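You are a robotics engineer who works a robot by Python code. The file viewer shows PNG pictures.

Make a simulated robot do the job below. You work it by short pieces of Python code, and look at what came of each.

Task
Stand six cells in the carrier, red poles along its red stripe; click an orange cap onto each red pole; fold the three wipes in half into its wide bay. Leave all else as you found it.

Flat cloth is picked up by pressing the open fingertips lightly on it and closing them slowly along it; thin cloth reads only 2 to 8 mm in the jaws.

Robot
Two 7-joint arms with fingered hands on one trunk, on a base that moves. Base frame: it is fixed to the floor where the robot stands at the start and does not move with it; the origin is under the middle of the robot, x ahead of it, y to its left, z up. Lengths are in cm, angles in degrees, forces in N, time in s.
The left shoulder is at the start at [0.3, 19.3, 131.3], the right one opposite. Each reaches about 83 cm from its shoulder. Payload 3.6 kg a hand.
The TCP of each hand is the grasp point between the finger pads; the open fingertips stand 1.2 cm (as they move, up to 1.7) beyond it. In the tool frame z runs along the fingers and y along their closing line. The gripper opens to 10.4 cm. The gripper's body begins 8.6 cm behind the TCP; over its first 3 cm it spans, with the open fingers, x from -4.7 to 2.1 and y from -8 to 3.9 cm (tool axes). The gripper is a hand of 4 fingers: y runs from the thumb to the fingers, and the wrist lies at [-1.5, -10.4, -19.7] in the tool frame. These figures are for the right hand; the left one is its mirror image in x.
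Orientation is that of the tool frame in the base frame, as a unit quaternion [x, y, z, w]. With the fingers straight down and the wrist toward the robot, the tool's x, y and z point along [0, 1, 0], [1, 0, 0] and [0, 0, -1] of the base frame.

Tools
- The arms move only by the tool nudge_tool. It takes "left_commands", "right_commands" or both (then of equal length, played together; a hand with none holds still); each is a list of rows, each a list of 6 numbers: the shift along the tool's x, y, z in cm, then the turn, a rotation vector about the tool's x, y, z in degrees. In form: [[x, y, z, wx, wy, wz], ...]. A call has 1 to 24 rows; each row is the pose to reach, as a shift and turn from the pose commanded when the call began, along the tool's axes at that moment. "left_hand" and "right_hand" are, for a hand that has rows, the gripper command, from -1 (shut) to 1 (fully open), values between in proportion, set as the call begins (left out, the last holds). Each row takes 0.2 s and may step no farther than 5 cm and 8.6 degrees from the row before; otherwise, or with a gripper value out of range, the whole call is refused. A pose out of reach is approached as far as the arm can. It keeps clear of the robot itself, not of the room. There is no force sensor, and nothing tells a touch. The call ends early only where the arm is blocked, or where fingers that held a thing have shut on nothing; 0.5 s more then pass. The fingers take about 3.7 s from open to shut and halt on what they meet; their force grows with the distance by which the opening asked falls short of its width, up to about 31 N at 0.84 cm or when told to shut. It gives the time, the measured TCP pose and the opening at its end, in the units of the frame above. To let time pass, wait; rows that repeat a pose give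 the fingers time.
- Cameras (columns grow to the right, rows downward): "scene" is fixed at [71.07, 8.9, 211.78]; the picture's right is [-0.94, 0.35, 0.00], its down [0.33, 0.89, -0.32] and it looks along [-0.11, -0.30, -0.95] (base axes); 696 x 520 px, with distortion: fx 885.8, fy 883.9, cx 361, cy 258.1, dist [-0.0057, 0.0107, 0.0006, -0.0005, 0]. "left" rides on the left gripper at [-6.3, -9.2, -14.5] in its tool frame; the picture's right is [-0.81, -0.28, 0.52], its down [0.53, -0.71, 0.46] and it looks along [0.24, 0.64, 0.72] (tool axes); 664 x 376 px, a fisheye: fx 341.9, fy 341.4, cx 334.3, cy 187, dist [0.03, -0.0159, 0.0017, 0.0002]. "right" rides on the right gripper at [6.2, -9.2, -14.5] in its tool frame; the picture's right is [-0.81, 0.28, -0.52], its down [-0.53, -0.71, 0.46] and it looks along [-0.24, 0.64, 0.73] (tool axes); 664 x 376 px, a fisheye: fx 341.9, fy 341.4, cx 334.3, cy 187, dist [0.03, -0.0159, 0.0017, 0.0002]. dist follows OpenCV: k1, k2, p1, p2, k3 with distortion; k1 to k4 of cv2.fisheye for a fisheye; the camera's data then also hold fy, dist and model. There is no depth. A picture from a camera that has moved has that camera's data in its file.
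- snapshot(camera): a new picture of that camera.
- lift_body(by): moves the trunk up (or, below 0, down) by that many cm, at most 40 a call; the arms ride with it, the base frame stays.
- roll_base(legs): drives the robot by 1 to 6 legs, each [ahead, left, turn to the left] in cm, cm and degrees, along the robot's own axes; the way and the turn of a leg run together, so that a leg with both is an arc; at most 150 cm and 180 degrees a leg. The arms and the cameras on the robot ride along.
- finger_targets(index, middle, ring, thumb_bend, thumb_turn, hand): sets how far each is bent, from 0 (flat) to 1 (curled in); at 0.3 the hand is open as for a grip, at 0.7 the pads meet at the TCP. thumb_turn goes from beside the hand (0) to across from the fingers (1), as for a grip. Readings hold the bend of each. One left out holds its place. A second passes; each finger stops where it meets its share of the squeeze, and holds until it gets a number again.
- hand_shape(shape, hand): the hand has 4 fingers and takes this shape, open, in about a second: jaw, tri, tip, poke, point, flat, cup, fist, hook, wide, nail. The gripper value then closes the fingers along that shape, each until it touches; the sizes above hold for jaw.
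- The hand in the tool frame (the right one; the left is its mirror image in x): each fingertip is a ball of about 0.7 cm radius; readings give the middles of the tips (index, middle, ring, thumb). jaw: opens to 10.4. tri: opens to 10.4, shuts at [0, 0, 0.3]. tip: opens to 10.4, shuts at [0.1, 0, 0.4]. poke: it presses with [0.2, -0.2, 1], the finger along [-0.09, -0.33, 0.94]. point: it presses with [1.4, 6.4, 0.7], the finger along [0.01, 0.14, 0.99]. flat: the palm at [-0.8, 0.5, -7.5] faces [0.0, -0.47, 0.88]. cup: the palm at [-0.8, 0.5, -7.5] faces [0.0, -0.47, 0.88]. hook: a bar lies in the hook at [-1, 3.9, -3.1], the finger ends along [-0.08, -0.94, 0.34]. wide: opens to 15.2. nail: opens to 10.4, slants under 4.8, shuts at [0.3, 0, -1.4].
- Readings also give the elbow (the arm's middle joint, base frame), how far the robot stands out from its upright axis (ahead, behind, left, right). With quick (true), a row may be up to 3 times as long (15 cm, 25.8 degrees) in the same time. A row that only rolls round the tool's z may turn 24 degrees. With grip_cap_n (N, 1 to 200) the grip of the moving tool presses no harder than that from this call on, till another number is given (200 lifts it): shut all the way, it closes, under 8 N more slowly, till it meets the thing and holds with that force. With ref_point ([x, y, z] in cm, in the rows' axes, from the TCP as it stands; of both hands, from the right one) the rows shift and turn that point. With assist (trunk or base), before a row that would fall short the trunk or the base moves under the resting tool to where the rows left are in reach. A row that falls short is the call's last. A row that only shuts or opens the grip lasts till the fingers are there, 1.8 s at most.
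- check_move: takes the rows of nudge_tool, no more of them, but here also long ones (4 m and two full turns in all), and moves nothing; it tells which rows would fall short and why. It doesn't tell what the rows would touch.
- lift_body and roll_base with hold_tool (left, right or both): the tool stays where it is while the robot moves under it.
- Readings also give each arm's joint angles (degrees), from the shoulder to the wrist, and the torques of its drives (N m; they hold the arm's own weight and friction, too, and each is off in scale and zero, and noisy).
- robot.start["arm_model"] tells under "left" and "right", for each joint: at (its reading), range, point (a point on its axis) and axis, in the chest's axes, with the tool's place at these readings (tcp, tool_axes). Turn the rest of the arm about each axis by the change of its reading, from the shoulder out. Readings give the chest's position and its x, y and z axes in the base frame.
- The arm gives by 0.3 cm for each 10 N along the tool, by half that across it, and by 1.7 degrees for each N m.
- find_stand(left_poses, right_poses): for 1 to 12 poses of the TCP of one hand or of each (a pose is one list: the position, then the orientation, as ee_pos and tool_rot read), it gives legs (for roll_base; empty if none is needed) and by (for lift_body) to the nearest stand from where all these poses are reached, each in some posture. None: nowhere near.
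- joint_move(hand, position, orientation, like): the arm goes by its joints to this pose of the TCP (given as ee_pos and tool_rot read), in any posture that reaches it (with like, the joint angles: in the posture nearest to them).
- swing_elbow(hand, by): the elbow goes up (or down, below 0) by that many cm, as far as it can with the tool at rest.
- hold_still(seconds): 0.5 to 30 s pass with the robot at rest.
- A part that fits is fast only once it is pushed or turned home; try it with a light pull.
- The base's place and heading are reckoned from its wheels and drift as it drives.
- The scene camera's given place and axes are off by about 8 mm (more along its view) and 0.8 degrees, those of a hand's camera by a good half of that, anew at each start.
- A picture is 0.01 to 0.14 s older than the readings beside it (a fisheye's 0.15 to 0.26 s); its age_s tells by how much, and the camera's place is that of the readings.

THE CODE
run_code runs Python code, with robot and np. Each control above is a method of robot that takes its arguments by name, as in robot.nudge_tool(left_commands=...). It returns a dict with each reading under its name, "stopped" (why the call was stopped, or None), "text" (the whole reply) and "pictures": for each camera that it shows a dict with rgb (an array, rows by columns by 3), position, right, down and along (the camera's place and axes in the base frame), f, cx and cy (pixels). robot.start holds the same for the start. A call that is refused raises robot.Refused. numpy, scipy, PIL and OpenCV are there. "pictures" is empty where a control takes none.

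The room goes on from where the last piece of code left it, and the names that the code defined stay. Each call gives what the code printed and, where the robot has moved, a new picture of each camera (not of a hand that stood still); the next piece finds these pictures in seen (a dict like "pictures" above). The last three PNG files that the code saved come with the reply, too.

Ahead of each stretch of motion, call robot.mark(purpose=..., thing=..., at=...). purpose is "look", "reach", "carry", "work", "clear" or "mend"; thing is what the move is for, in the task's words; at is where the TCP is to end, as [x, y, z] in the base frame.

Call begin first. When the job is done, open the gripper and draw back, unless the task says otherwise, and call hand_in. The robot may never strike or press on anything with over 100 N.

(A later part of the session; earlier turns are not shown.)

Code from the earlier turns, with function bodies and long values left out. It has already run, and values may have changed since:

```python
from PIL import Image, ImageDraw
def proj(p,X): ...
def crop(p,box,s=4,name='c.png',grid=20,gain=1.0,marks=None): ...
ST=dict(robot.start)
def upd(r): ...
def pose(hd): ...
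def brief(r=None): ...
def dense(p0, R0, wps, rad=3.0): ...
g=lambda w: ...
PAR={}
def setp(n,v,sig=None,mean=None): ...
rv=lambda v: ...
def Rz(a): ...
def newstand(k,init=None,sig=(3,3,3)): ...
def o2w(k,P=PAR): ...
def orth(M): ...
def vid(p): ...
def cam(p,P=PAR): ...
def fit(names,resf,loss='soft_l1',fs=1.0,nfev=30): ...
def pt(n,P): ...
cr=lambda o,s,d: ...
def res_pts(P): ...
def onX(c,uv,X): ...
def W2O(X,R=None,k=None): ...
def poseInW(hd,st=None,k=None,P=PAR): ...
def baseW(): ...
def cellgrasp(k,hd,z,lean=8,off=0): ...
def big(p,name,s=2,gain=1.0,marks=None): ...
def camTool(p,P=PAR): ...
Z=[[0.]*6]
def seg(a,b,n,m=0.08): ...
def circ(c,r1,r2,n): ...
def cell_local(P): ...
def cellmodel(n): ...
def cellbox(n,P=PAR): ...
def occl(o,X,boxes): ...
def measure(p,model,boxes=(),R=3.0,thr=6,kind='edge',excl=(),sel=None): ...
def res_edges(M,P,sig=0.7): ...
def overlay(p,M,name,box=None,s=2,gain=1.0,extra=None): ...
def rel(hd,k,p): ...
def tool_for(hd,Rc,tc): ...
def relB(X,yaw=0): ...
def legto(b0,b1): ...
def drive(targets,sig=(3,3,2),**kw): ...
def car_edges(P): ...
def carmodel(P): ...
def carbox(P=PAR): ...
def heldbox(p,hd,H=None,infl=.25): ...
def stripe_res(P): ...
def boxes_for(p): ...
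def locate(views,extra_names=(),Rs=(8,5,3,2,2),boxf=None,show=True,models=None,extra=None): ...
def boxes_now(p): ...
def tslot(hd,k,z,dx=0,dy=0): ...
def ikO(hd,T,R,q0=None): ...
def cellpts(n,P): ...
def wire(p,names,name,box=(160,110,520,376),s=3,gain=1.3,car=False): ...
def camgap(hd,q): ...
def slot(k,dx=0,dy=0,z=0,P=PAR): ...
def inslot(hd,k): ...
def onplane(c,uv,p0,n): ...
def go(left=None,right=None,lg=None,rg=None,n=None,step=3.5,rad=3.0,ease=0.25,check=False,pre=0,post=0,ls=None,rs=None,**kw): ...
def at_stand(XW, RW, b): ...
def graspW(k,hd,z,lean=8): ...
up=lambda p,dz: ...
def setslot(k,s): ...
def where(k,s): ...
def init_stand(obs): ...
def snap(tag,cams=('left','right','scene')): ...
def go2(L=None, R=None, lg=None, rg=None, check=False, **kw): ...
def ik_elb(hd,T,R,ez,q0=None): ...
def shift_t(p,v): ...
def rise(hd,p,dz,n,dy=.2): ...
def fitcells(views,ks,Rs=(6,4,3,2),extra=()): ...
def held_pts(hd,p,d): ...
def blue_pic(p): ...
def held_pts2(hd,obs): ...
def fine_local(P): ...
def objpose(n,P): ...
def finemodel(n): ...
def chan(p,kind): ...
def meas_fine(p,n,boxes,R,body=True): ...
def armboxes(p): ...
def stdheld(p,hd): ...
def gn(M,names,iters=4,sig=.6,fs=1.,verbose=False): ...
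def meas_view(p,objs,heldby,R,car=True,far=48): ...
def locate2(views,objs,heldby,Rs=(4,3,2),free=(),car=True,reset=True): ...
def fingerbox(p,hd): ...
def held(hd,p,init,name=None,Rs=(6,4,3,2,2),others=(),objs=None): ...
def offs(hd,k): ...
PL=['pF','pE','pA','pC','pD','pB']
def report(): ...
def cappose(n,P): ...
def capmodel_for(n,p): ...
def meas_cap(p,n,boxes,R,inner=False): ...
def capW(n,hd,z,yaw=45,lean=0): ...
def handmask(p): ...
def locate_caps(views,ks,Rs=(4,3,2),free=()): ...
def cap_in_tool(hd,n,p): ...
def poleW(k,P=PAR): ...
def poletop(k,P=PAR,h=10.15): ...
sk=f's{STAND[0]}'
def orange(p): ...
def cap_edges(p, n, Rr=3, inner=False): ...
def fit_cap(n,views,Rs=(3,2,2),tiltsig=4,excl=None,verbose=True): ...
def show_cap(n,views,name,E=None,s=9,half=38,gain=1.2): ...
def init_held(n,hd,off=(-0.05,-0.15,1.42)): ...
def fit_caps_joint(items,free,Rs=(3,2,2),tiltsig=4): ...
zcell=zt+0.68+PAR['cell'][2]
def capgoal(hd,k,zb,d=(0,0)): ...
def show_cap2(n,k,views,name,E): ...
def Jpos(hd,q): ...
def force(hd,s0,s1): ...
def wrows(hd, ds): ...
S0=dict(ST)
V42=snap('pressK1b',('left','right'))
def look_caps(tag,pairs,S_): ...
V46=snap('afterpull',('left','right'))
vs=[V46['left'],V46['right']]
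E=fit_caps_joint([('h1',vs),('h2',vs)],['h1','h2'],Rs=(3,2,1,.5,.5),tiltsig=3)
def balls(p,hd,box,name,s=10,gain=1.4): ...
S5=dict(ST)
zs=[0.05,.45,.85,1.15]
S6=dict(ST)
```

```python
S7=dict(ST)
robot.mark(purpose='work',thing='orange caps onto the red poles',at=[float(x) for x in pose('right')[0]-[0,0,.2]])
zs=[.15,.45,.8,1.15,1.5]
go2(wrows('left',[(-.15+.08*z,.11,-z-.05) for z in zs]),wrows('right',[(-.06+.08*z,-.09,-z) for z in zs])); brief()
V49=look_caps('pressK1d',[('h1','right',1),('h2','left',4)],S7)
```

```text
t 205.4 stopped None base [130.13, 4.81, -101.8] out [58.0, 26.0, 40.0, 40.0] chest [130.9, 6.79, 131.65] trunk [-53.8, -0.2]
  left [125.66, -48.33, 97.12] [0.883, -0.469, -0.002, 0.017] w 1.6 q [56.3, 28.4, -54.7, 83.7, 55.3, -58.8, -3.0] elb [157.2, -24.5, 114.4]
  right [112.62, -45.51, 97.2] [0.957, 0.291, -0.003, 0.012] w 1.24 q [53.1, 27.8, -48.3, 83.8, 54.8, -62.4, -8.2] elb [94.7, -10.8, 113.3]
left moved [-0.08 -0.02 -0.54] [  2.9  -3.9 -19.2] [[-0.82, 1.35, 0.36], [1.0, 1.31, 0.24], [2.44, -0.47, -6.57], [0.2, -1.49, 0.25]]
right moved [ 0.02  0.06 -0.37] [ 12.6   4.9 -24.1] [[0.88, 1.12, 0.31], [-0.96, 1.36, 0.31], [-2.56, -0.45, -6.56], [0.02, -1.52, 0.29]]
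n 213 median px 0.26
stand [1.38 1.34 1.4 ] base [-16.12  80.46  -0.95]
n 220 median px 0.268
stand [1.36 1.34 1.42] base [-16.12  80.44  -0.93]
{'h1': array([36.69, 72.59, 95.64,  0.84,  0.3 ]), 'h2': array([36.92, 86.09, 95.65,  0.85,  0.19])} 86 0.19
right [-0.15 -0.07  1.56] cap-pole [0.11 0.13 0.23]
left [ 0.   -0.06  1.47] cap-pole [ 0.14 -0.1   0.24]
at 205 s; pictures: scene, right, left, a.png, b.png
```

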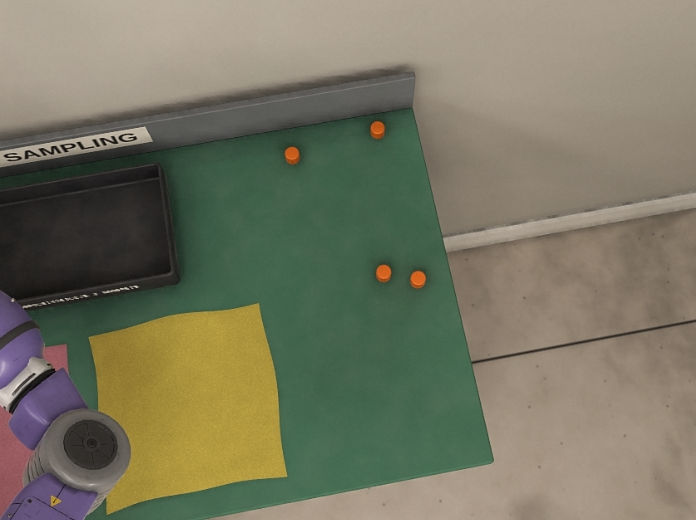

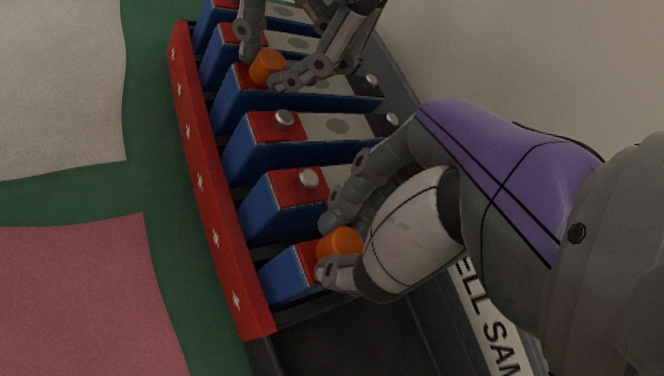

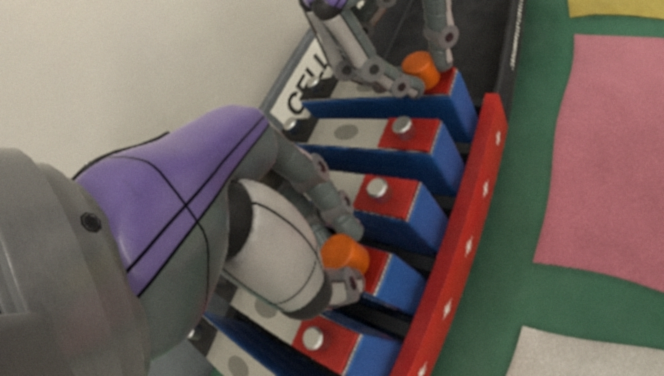

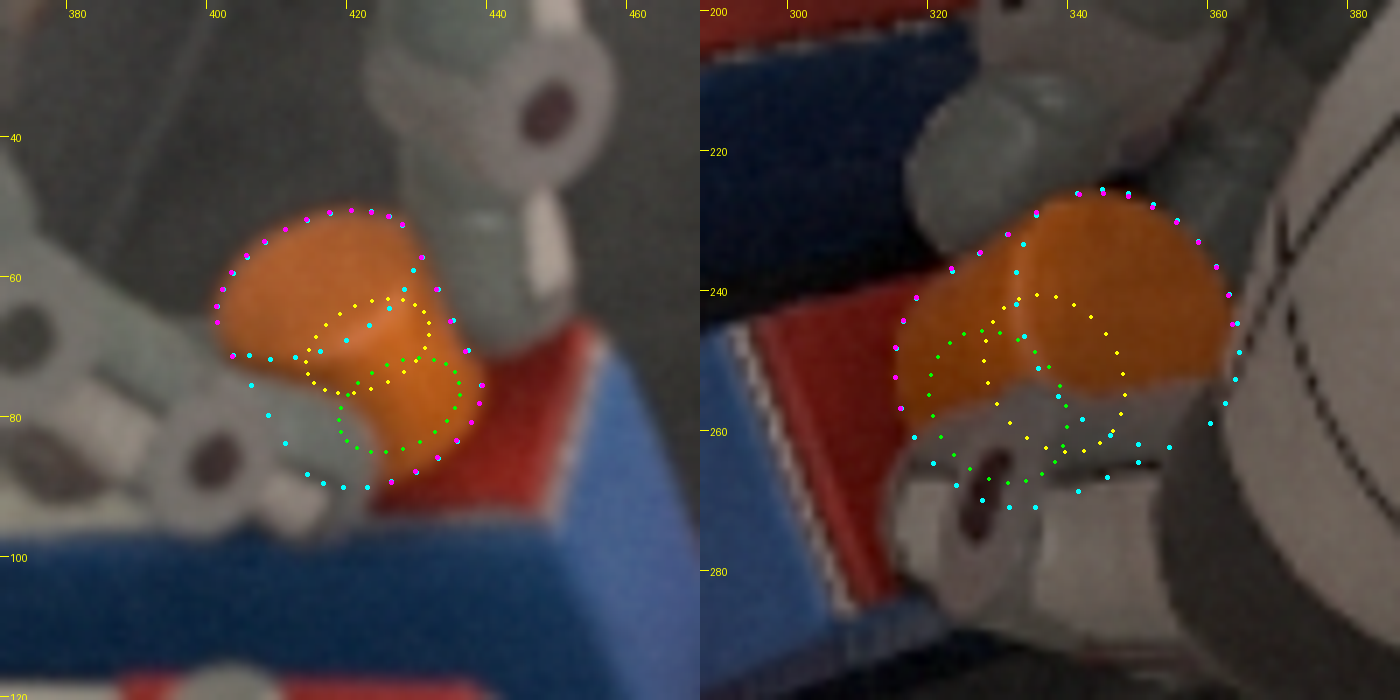

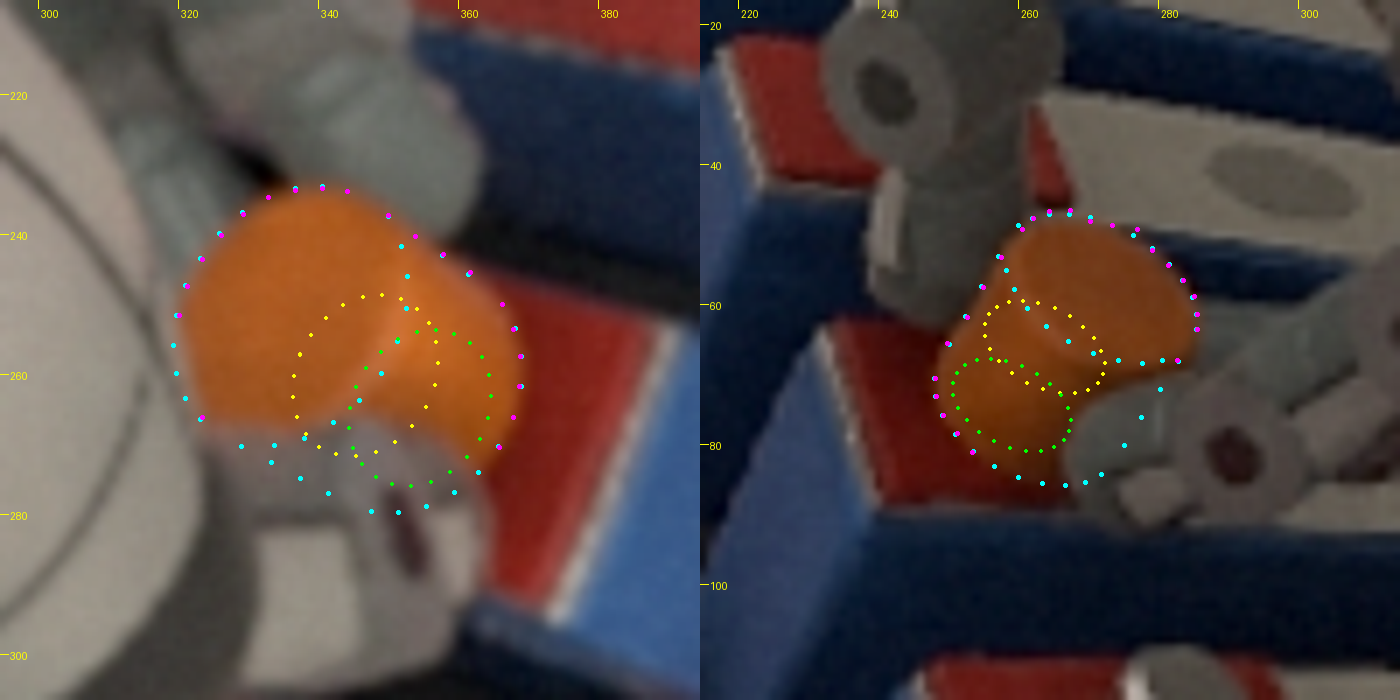

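```python
S8=dict(ST)
robot.mark(purpose='work',thing='orange caps, light pull',at=[float(x) for x in pose('right')[0]+[0,0,.4]])
zs=[.3,.6,.8,.9,.9]
go2(wrows('left',[(-.08*z,0,z-.05) for z in zs]),wrows('right',[(-.08*z,0,z) for z in zs]),lg=-1,rg=-1,grip_cap_n=1)
for hd in('left','right'): print(hd,ST['t'],poseInW(hd)[0].round(2),force(hd,S0,ST)[0],ST[hd+'_width'],ST[hd+'_fingertips'])
zs=[.2,.4,.6,.75]
go2(wrows('left',[(0,0,z) for z in zs]),wrows('right',[(0,0,z) for z in zs])); brief()
PAR[sk]=np.array([1.28,1.35,1.54])
V50=look_caps('pullK1c',[('h1','right',1),('h2','left',4)],S8)
```

```text
left 206.9 [36.96 86.12 97.15] [ 0.9 -2.1 -4.4] 1.52 [[-0.82, 1.33, 0.4], [0.9, 1.41, 0.39], [2.49, -0.67, -5.89], [0.17, -1.71, 0.3]]
right 206.9 [36.62 72.67 97.35] [ 3.2  0.9 -5.4] 1.08 [[0.91, 1.3, 0.4], [-0.9, 1.34, 0.44], [-2.48, -0.79, -5.88], [0.04, -1.55, 0.44]]
t 208.7 stopped None base [130.13, 4.8, -101.8] out [58.0, 26.0, 40.0, 40.0] chest [130.79, 6.35, 131.61] trunk [-53.8, -0.2]
  left [125.73, -48.39, 97.68] [0.883, -0.469, 0.001, 0.01] w 1.4 q [57.0, 28.8, -54.5, 84.9, 55.4, -60.6, -2.2] elb [157.3, -24.7, 114.6]
  right [112.55, -45.47, 97.7] [0.957, 0.29, -0.003, 0.007] w 1.12 q [53.5, 28.3, -48.1, 85.4, 54.7, -63.9, -7.2] elb [94.4, -10.8, 113.4]
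left moved [0.05 0.08 0.56] [ 0.3 -1.   0.5] [[-0.82, 1.33, 0.4], [0.86, 1.56, 0.39], [2.44, -0.71, -5.77], [-0.03, -1.7, 0.34]]
right moved [-0.03 -0.08  0.5 ] [-1.8 -0.6  0.6] [[0.88, 1.34, 0.49], [-0.92, 1.56, 0.38], [-2.54, -0.7, -5.82], [0.04, -1.55, 0.44]]
n 202 median px 0.299
stand [1.23 1.33 1.59] base [-16.07  80.32  -0.76]
n 243 median px 0.29
stand [1.27 1.32 1.52] base [-16.07  80.36  -0.83]
{'h1': array([36.67, 72.56, 96.15,  2.24,  0.98]), 'h2': array([36.9 , 86.14, 95.64, -0.61, -0.32])} 90 0.17
right [-0.09 -0.06  1.55] cap-pole [0.09 0.11 0.74]
left [-0.1  -0.08  2.04] cap-pole [ 0.12 -0.06  0.23]
at 209 s; pictures: scene, right, left, a.png, b.png
```

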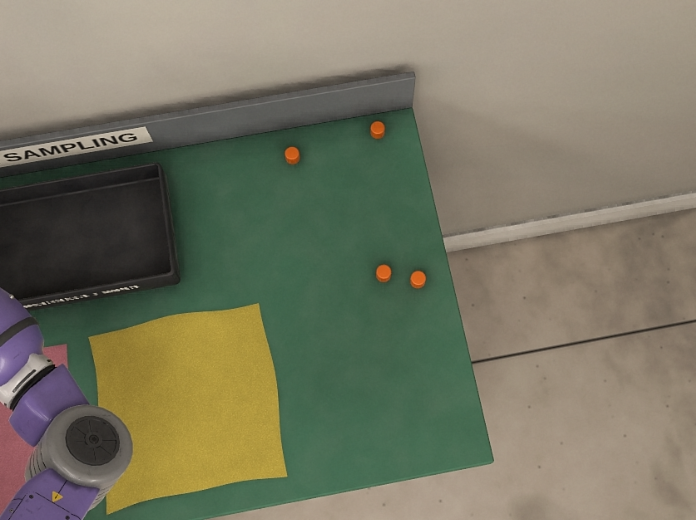

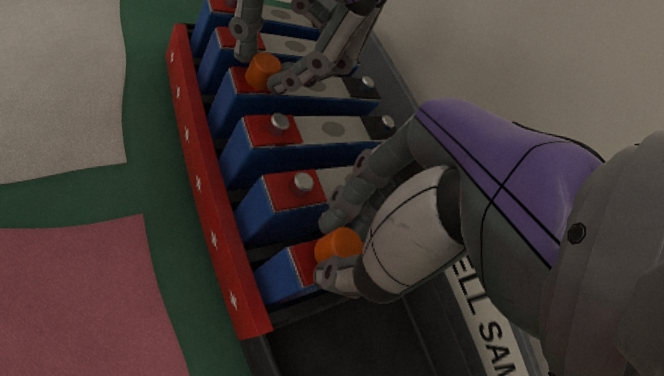

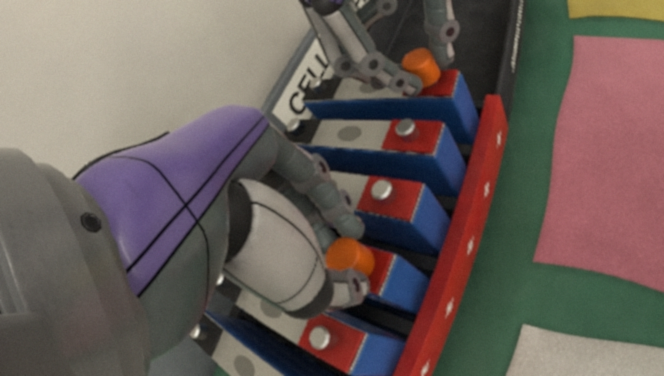

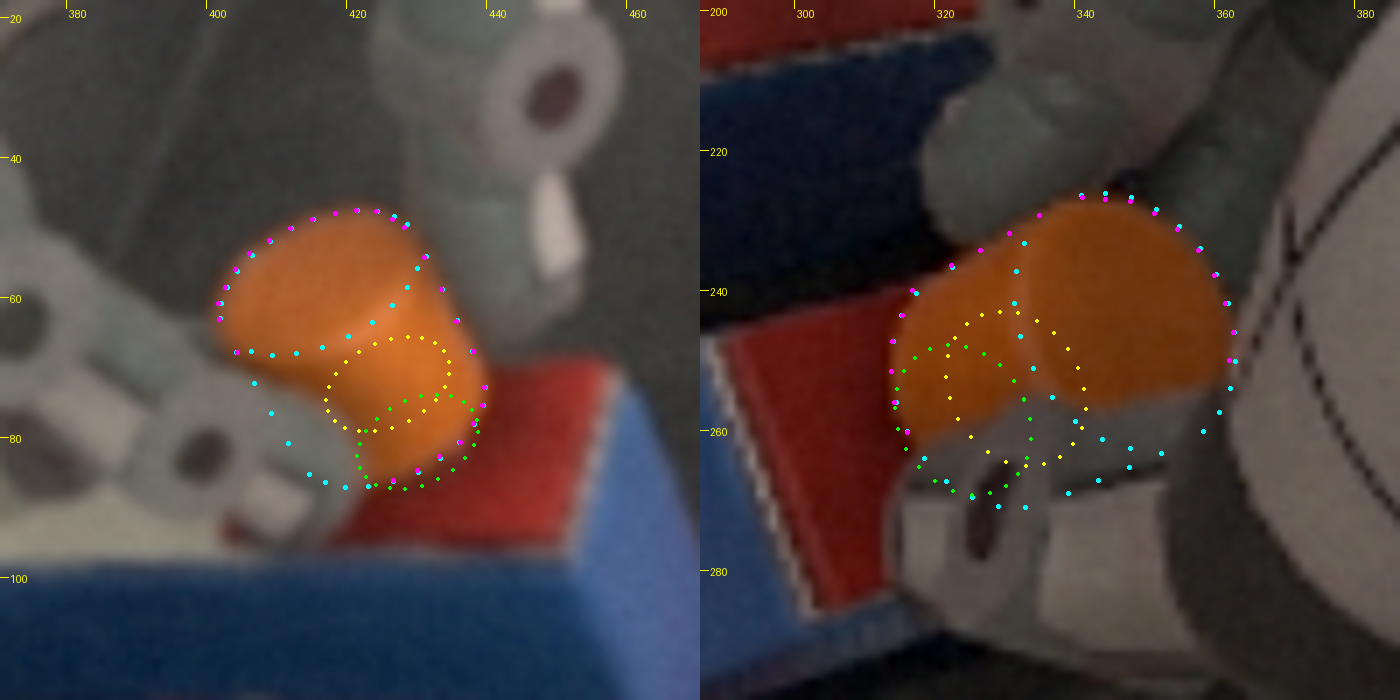

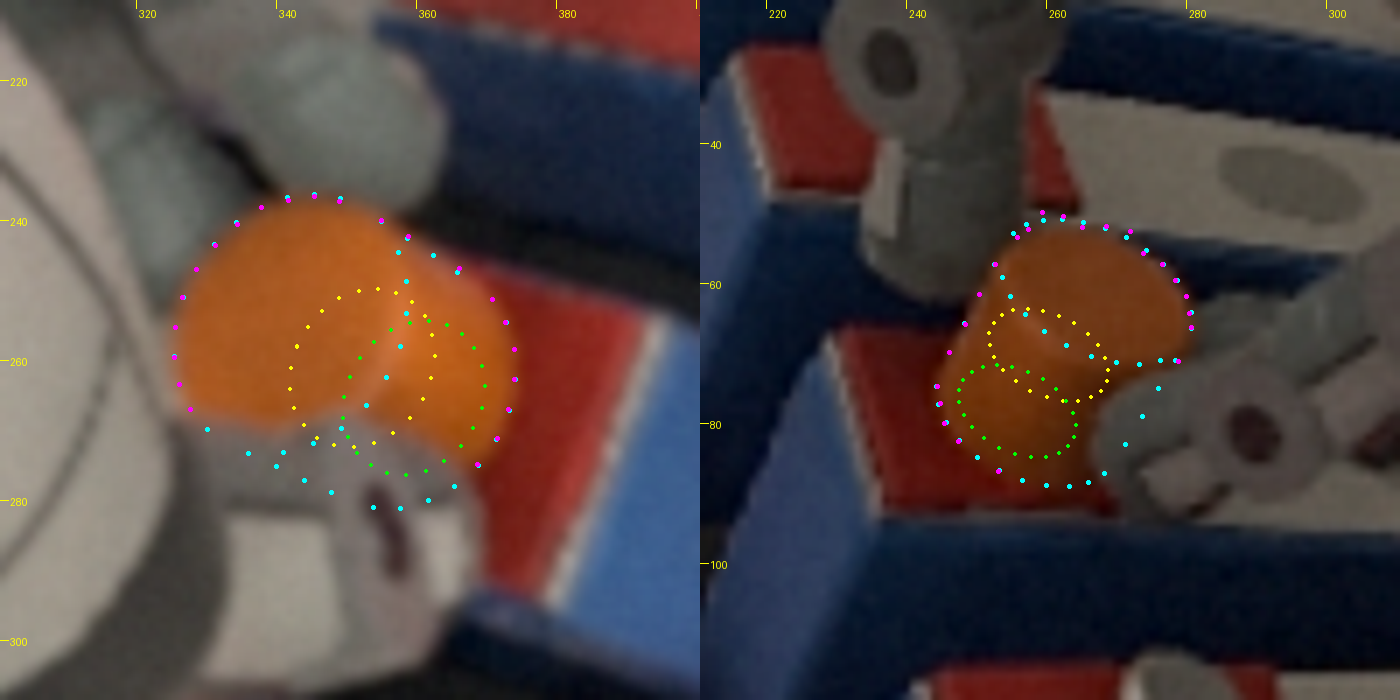

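```python
S9=dict(ST)
robot.mark(purpose='mend',thing='orange cap of the first cell, lift clear and set on again',at=[float(x) for x in pose('right')[0]])
go2(wrows('left',[(0,0,-z) for z in(.25,.5,.65)]),wrows('right',[(-.08,-.1,z) for z in(.5,1.0,1.3)]),lg=-1,rg=-1,grip_cap_n=1)
for hd in('left','right'): print(hd,ST['t'],poseInW(hd)[0].round(2),force(hd,S0,ST)[0],ST[hd+'_width'],ST[hd+'_fingertips'])
go2(wrows('left',[(0,0,z) for z in(0,0,0,0,.2,.4,.6,.75)]),wrows('right',[(0,0,-z) for z in(.3,.6,.9,1.2,1.4,1.55,1.55,1.55)]),lg=-1,rg=-1,grip_cap_n=3); brief()
V51=look_caps('pullK1d',[('h1','right',1),('h2','left',4)],S9)
```

```text
left 209.9 [36.95 86.14 97.19] [-0.9 -0.5 -2.1] 1.4 [[-0.82, 1.33, 0.4], [0.86, 1.56, 0.39], [2.44, -0.71, -5.77], [0.13, -1.7, 0.32]]
right 209.9 [36.55 72.52 99.02] [-0.7 -0.5 -0.1] 1.16 [[0.88, 1.34, 0.49], [-0.92, 1.56, 0.38], [-2.54, -0.7, -5.82], [0.04, -1.55, 0.44]]
t 212.7 stopped None base [130.13, 4.8, -101.8] out [58.0, 26.0, 40.0, 40.0] chest [130.8, 6.33, 131.61] trunk [-53.8, -0.2]
  left [125.7, -48.36, 97.89] [0.883, -0.469, 0.0, 0.009] w 1.36 q [57.2, 28.8, -54.4, 85.2, 55.4, -61.1, -2.0] elb [157.3, -24.7, 114.6]
  right [112.47, -45.44, 97.49] [0.957, 0.29, -0.003, 0.007] w 1.2 q [53.2, 28.4, -48.0, 85.4, 54.7, -63.7, -7.4] elb [94.4, -10.7, 113.3]
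left moved [-0.02 -0.04  0.21] [ 0.2 -0.6  3.3] [[-0.82, 1.33, 0.4], [0.86, 1.56, 0.39], [2.44, -0.57, -6.13], [0.13, -1.7, 0.32]]
right moved [-0.01 -0.08 -0.21] [ 0.6  0.8 -1. ] [[0.94, 1.3, 0.37], [-0.79, 1.47, 0.43], [-2.46, -0.66, -6.09], [0.06, -1.64, 0.23]]
n 227 median px 0.249
stand [1.26 1.36 1.56] base [-16.11  80.35  -0.79]
n 251 median px 0.265
stand [1.27 1.36 1.56] base [-16.11  80.36  -0.79]
{'h1': array([36.6 , 72.53, 95.81,  2.24,  1.62]), 'h2': array([36.88, 86.14, 95.66, -1.44, -0.05])} 90 0.19
right [-0.05 -0.06  1.68] cap-pole [0.01 0.07 0.4 ]
left [-0.06 -0.06  2.23] cap-pole [ 0.1  -0.05  0.24]
at 213 s; pictures: scene, a.png, b.png
```

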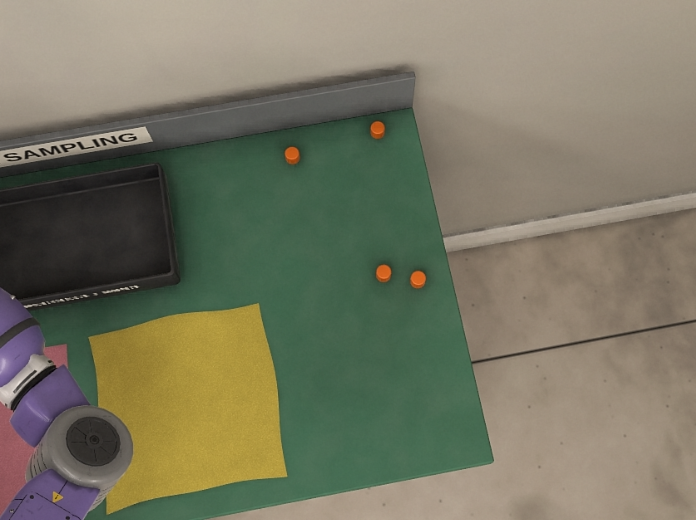

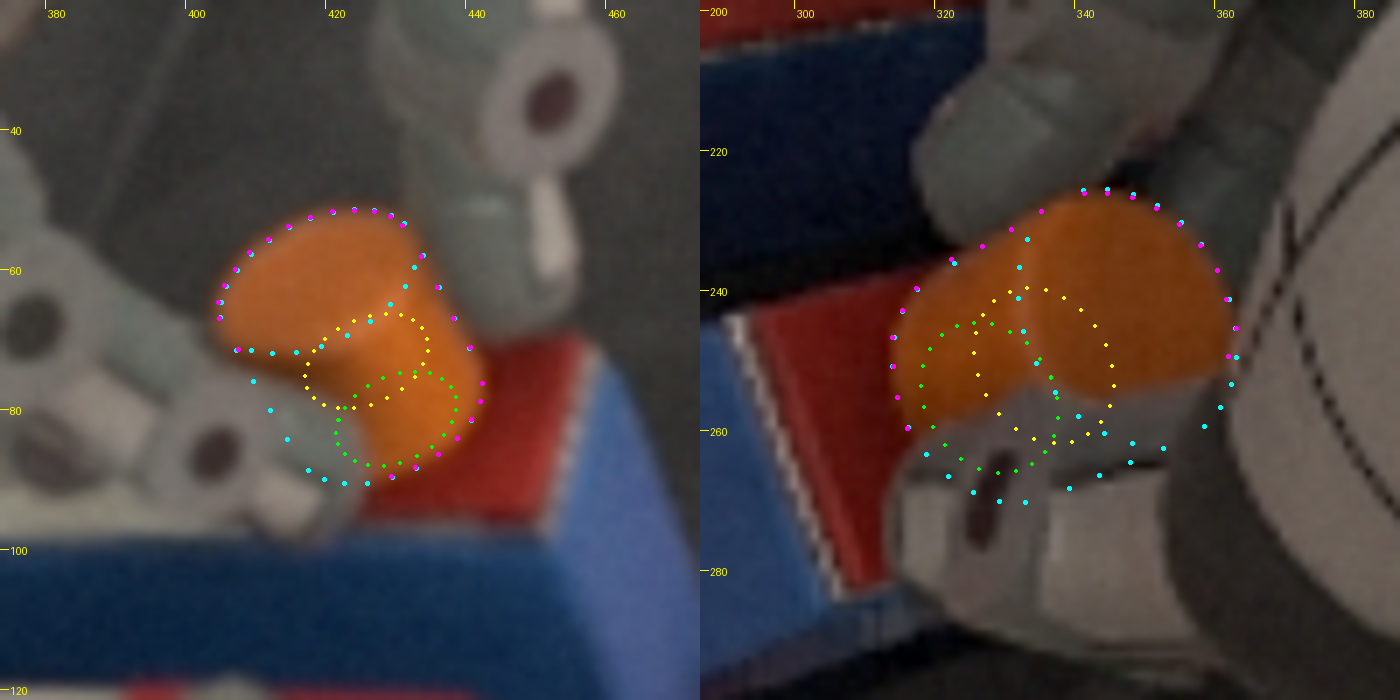

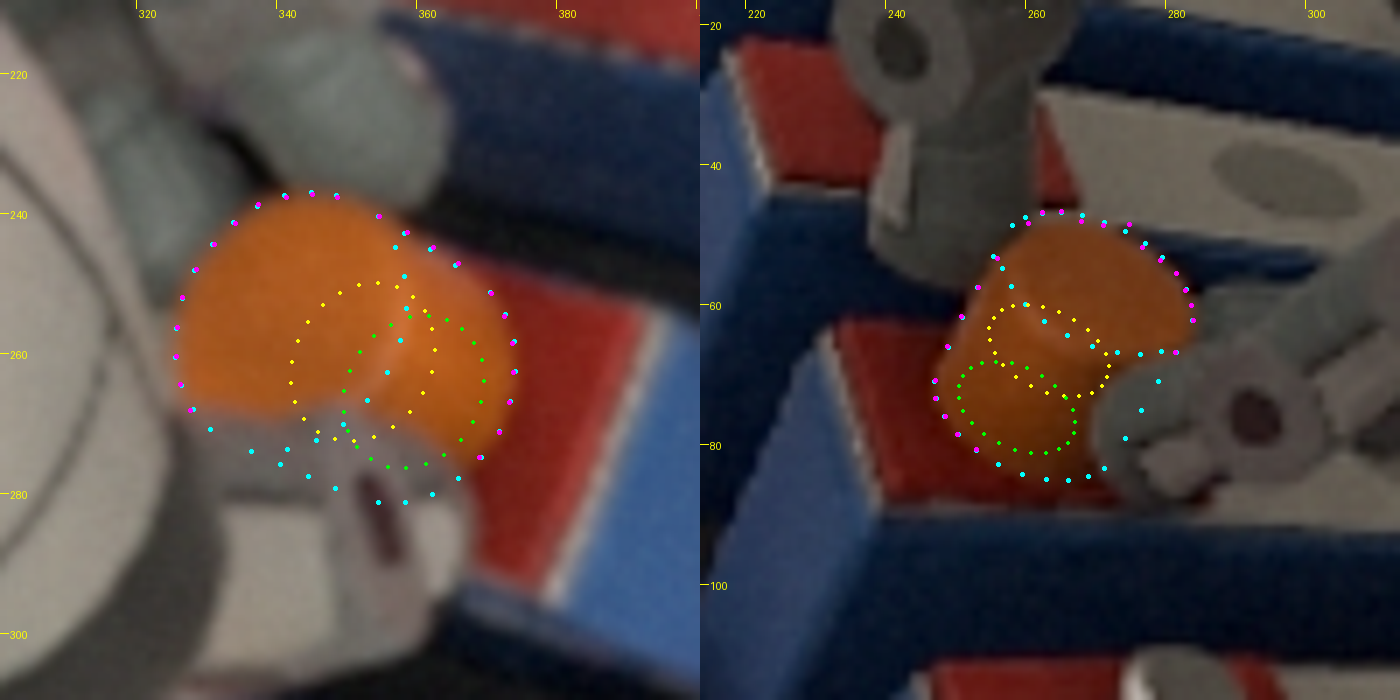

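```python
S10=dict(ST)
robot.mark(purpose='mend',thing='orange cap of the first cell, regrip higher',at=[float(x) for x in pose('right')[0]+[0,0,.4]])
go2(wrows('left',[(0,0,z) for z in(0,0,.4,1.1,1.8,2.2)]),wrows('right',[(0,-.05,z) for z in(-.1,-.1,-.1,.2,.45,.55)]),lg=g(3.2),rg=g(2.2)); brief()
PAR['h1']=np.r_[poleW(1)[:2],zcell+.3,0,0]
V52=look_caps('regripK1c',[('h1','right',1),('h2','left',4)],S10)
```

```text
t 215.0 stopped None base [130.13, 4.8, -101.8] out [58.0, 26.0, 40.0, 40.0] chest [130.79, 6.36, 131.61] trunk [-53.8, -0.2]
  left [125.75, -48.36, 100.06] [0.883, -0.469, 0.0, 0.009] w 2.88 q [58.8, 29.3, -53.6, 87.0, 56.3, -63.7, -1.0] elb [157.5, -25.2, 115.4]
  right [112.37, -45.37, 98.06] [0.957, 0.29, -0.003, 0.007] w 2.0 q [53.6, 28.6, -47.8, 85.9, 55.0, -64.5, -7.1] elb [94.3, -10.8, 113.5]
left moved [-0.01  0.05  2.17] [ 2.4 -1.4 -1.2] [[-0.82, 2.39, 0.37], [0.93, 2.28, 0.4], [2.54, -0.64, -5.58], [0.02, -2.4, 0.44]]
right moved [-0.05 -0.11  0.57] [-0.6 -0.4  0.3] [[0.89, 1.74, 0.42], [-0.78, 1.78, 0.38], [-2.45, -0.66, -5.46], [0.08, -1.94, 0.26]]
n 310 median px 0.303
stand [1.26 1.38 1.55] base [-16.13  80.35  -0.8 ]
n 310 median px 0.301
stand [1.24 1.38 1.58] base [-16.13  80.32  -0.77]
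{'h1': array([36.62, 72.51, 95.7 ,  1.28,  0.72]), 'h2': array([36.84, 86.15, 95.68,  0.19,  1.32])} 105 0.22
right [-0.03  0.07  2.36] cap-pole [0.04 0.05 0.29]
left [-0.1  -0.08  4.38] cap-pole [ 0.06 -0.05  0.27]
at 215 s; pictures: scene, right, left, a.png, b.png
```

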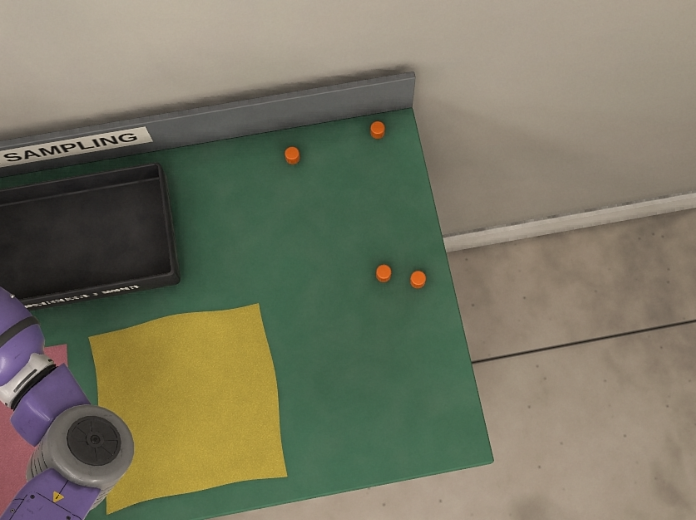

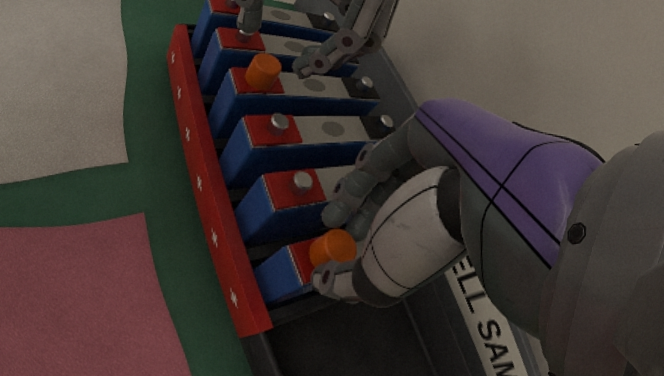

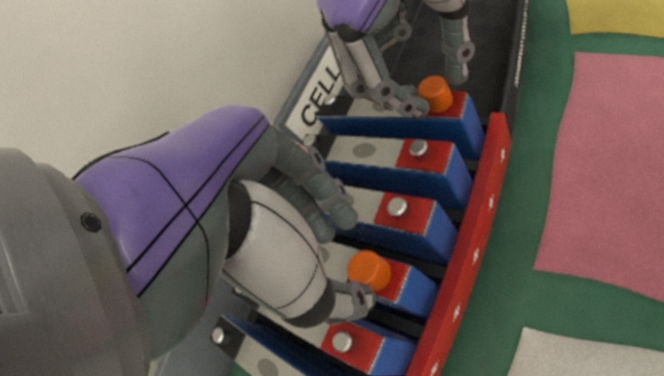

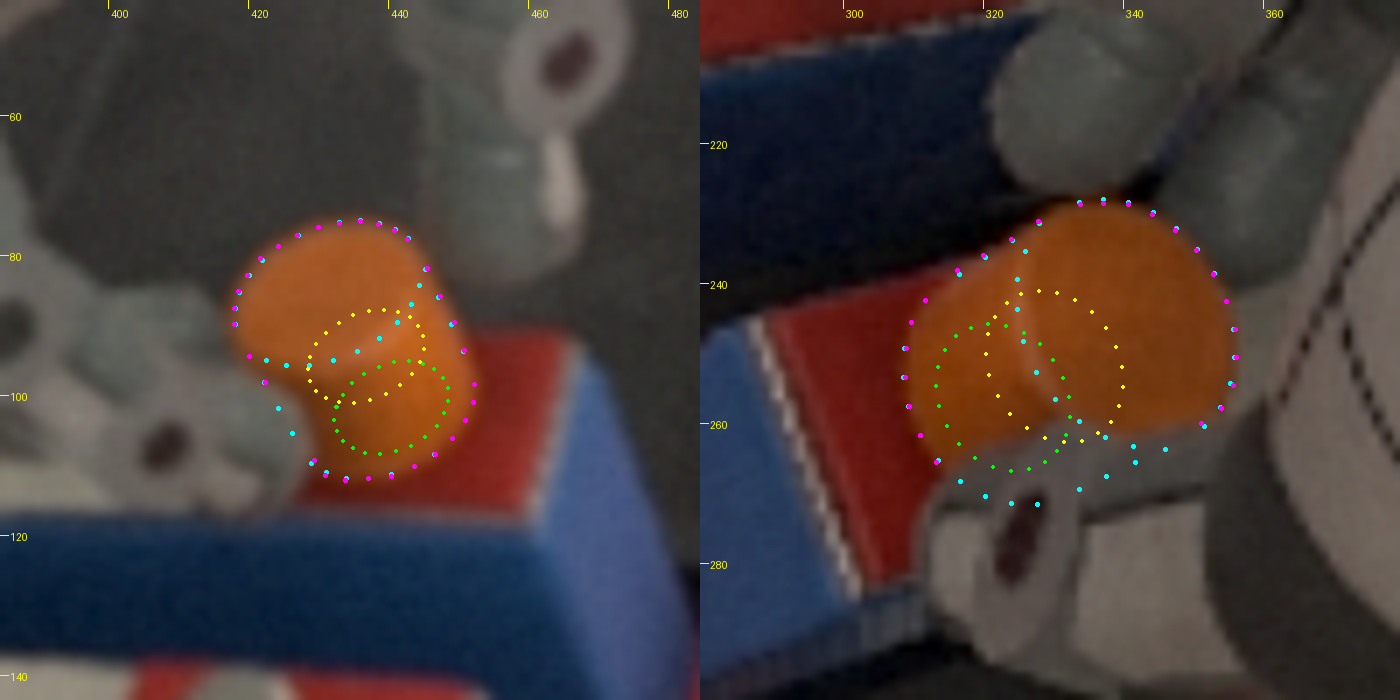

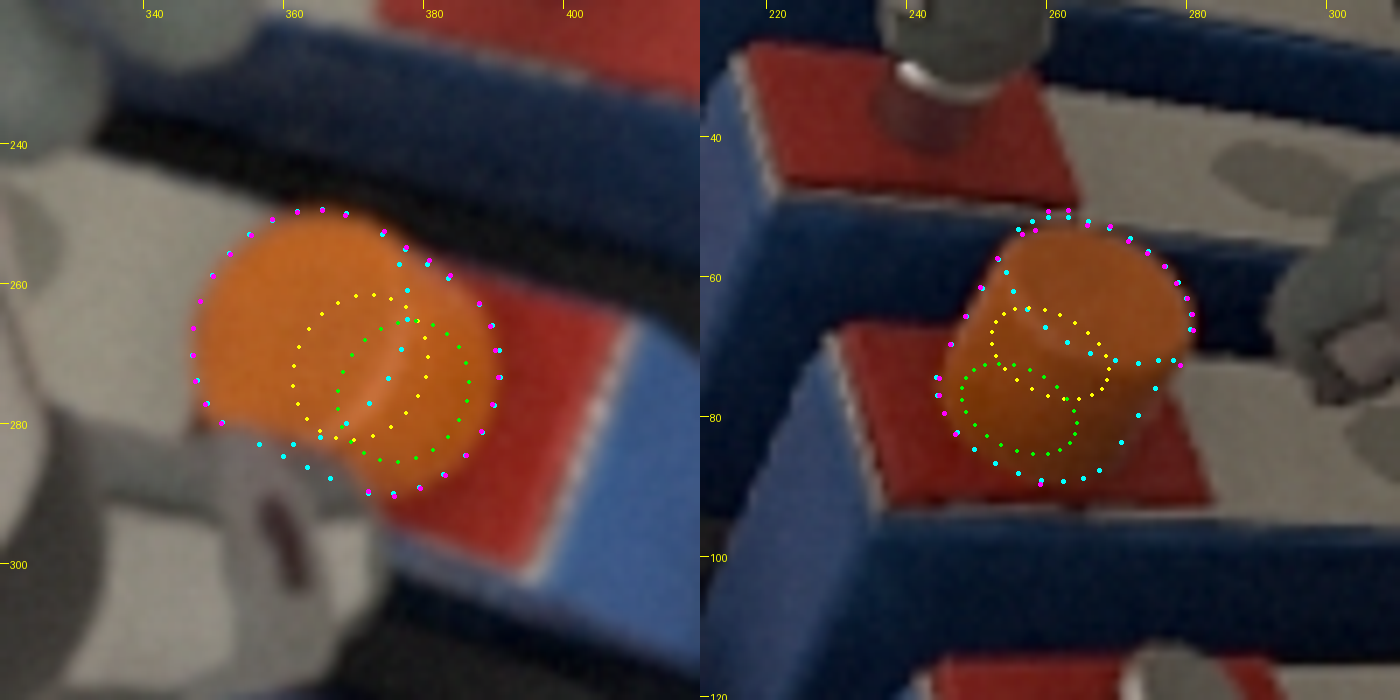

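```python
S11=dict(ST)
robot.mark(purpose='work',thing='orange cap onto the first red pole',at=[float(x) for x in pose('right')[0]-[0,0,.5]])
go2(None,[[.05,.17,.25,0,0,0]]*5,rg=-1,grip_cap_n=22)
print(poseInW('right')[0].round(2),force('right',S0,ST)[0],ST['right_width'],ST['right_fingertips'])
V53=look_caps('regripK1d',[('h1','right',1)],S11)
```

```text
[36.57 72.65 97.88] [ 3.2  1.5 -1.8] 1.24 [[0.92, 1.21, 0.33], [-1.03, 1.41, 0.44], [-2.5, -0.81, -6.18], [0.17, -1.43, 0.27]]
left moved [-0.04 -0.02  0.01] [0.3 0.3 0.5] [[-0.82, 2.39, 0.37], [0.93, 2.28, 0.4], [2.54, -0.64, -5.58], [0.02, -2.4, 0.44]]
right moved [ 0.06  0.16 -0.18] [ 3.2  1.5 -1.8] [[0.92, 1.21, 0.33], [-1.03, 1.41, 0.44], [-2.5, -0.81, -6.18], [0.17, -1.43, 0.27]]
n 304 median px 0.292
stand [1.24 1.39 1.57] base [-16.14  80.32  -0.78]
n 301 median px 0.289
stand [1.23 1.39 1.58] base [-16.14  80.31  -0.77]
{'h1': array([36.7 , 72.59, 95.72,  1.73, -1.4 ])} 40 0.16
right [-0.12  0.03  2.16] cap-pole [0.12 0.13 0.31]
at 216 s; pictures: scene, right, a.png
```

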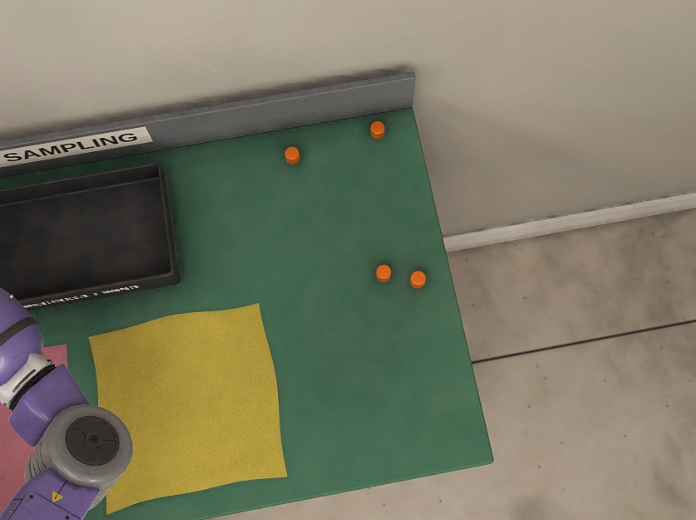

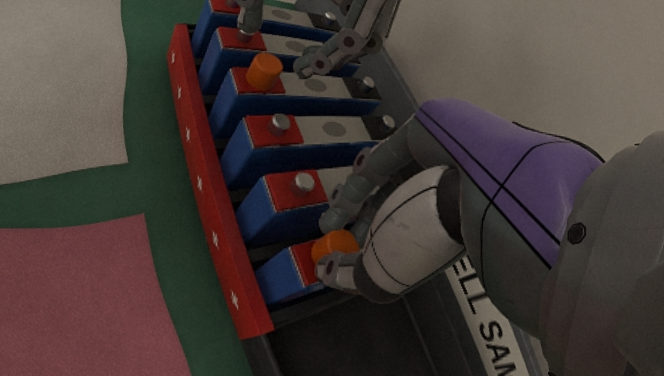

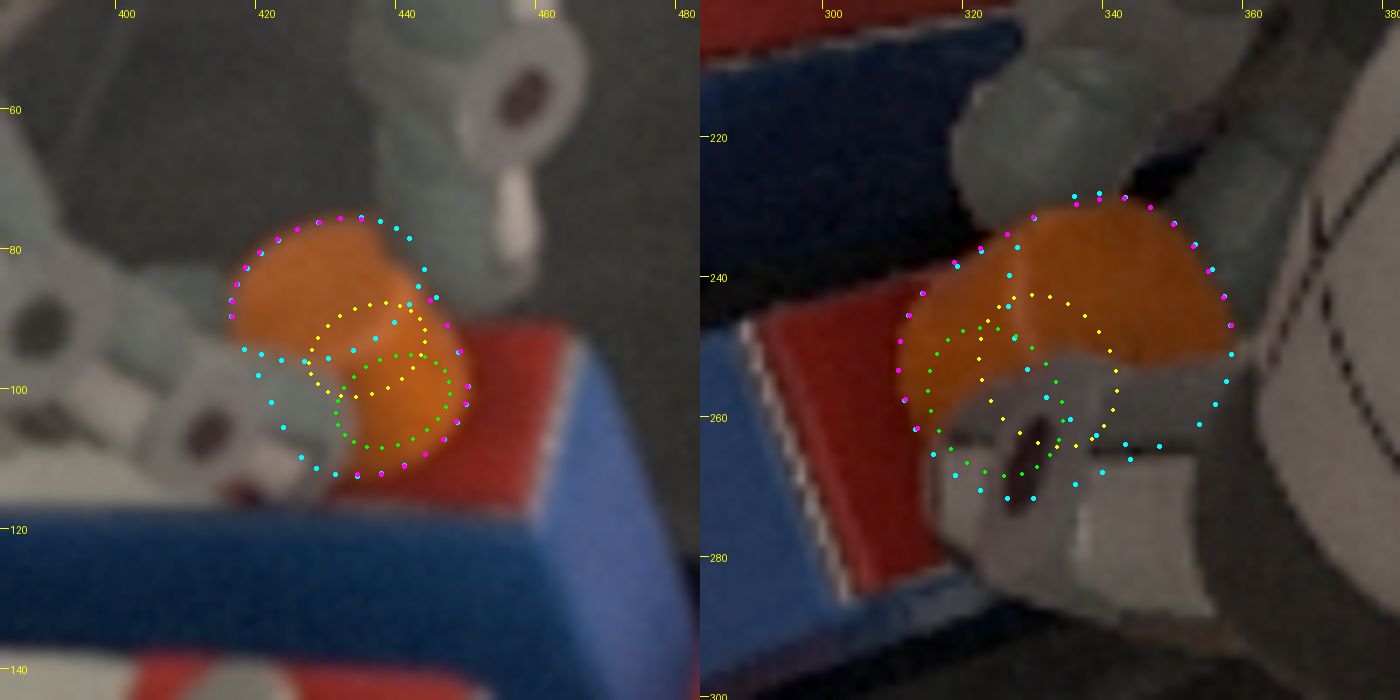

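```python
S12=dict(ST)
zs=[0,0,.3,.65,1.0,1.35,1.6]
go2(None,wrows('right',[(-.2+.03*z,-.2,-z) for z in zs])); brief()
V54=look_caps('pressK1e',[('h1','right',1)],S12)
```

```text
t 217.9 stopped None base [130.13, 4.81, -101.8] out [58.0, 26.0, 40.0, 40.0] chest [130.86, 6.62, 131.63] trunk [-53.8, -0.2]
  left [125.79, -48.16, 100.04] [0.883, -0.469, 0.0, 0.009] w 2.88 q [58.7, 29.2, -53.6, 86.8, 56.3, -63.6, -1.1] elb [157.4, -25.1, 115.4]
  right [112.5, -45.42, 97.54] [0.957, 0.291, -0.003, 0.015] w 1.36 q [52.8, 28.3, -47.8, 85.1, 54.7, -62.9, -7.9] elb [94.5, -10.6, 113.2]
left moved [-0.17  0.02 -0.03] [ 1.4 -1.6 -1.5] [[-0.82, 2.39, 0.37], [0.93, 2.28, 0.4], [2.54, -0.64, -5.58], [0.02, -2.4, 0.44]]
right moved [-0.04 -0.03 -0.34] [ 14.    3.2 -29.1] [[0.9, 1.23, 0.33], [-1.13, 1.36, 0.28], [-2.53, -0.51, -6.47], [-0.06, -1.44, 0.36]]
n 295 median px 0.317
stand [1.24 1.36 1.57] base [-16.11  80.32  -0.78]
n 300 median px 0.282
stand [1.23 1.35 1.58] base [-16.11  80.31  -0.77]
{'h1': array([36.67, 72.55, 95.57,  1.42, -0.51])} 41 0.23
right [-0.09 -0.03  1.97] cap-pole [0.08 0.09 0.16]
at 218 s; pictures: scene, right, a.png
```

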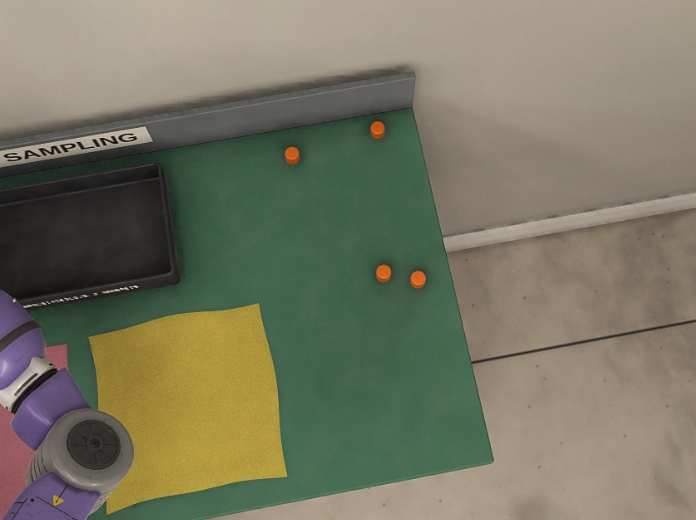

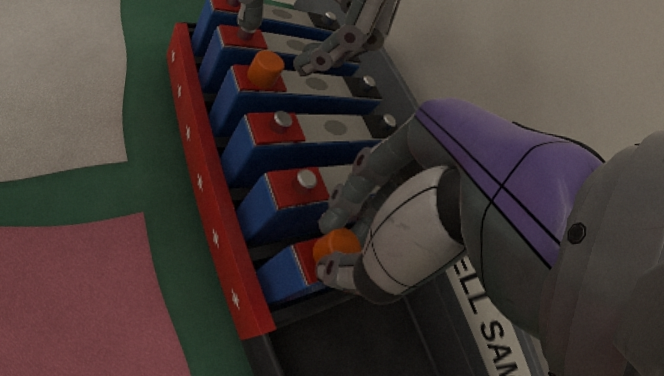

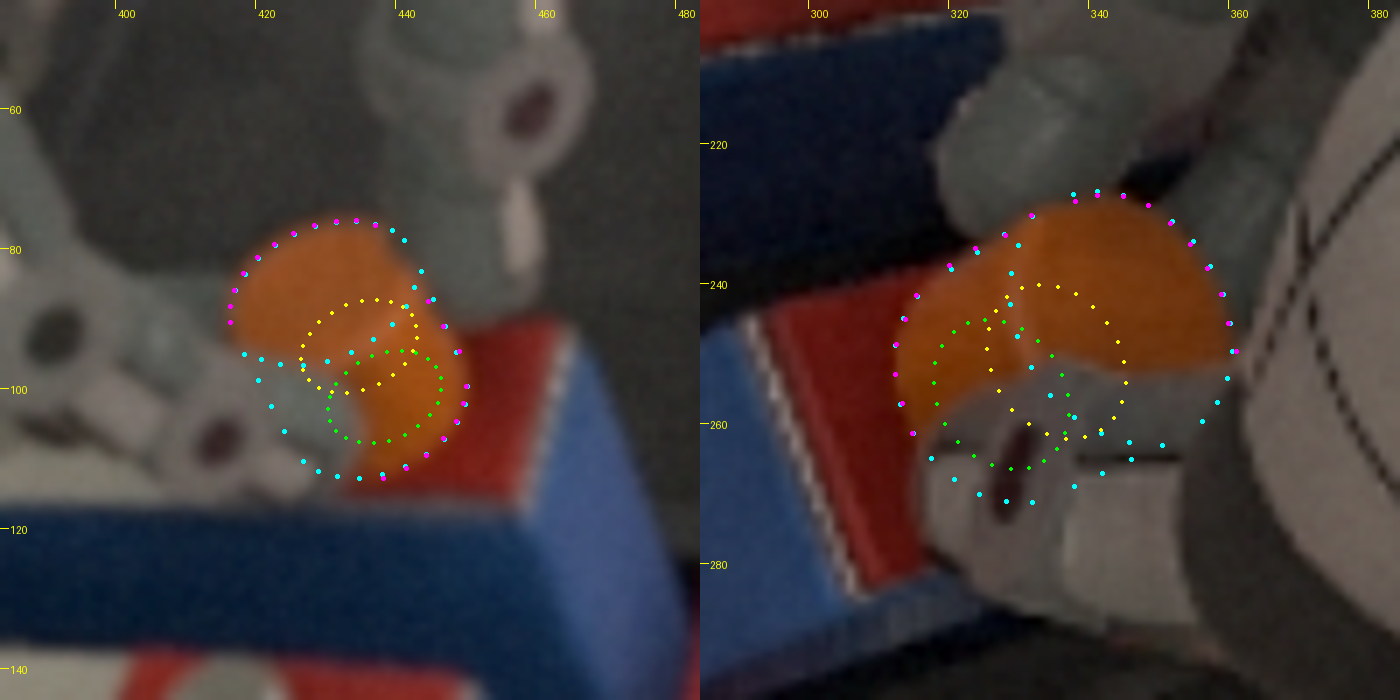

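```python
S13=dict(ST)
robot.mark(purpose='work',thing='orange cap, light pull',at=[float(x) for x in pose('right')[0]+[0,0,.4]])
zs=[.4,.75,.95,1.0,1.0,1.05,1.25,1.45,1.62]
go2(None,wrows('right',[(0,0,z) for z in zs]),rg=-1,grip_cap_n=2); brief()
V55=look_caps('pullK1e',[('h1','right',1)],S13)
```

```text
t 220.2 stopped None base [130.13, 4.8, -101.8] out [58.0, 26.0, 40.0, 40.0] chest [130.8, 6.33, 131.61] trunk [-53.8, -0.2]
  left [125.74, -48.38, 100.13] [0.883, -0.469, 0.001, 0.01] w 2.88 q [58.9, 29.3, -53.5, 87.1, 56.3, -63.7, -0.9] elb [157.5, -25.2, 115.4]
  right [112.33, -45.41, 97.84] [0.957, 0.29, -0.004, 0.008] w 1.24 q [53.4, 28.5, -47.7, 85.7, 54.8, -64.2, -7.3] elb [94.3, -10.7, 113.4]
left moved [ 0.23 -0.01  0.09] [ 1.4 -0.8 -1.4] [[-0.82, 2.39, 0.37], [0.93, 2.28, 0.4], [2.54, -0.64, -5.58], [0.02, -2.4, 0.44]]
right moved [ 0.02 -0.17  0.3 ] [-0.3  0.  -0.4] [[0.85, 1.36, 0.4], [-0.85, 1.5, 0.44], [-2.55, -0.61, -5.91], [0.11, -1.58, 0.27]]
n 311 median px 0.301
stand [1.23 1.37 1.59] base [-16.11  80.32  -0.76]
n 312 median px 0.305
stand [1.23 1.37 1.6 ] base [-16.11  80.31  -0.75]
{'h1': array([36.65, 72.47, 95.61,  0.65,  0.21])} 44 0.22
right [-0.01  0.03  2.23] cap-pole [0.06 0.02 0.2 ]
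at 220 s; pictures: scene, right, a.png
```

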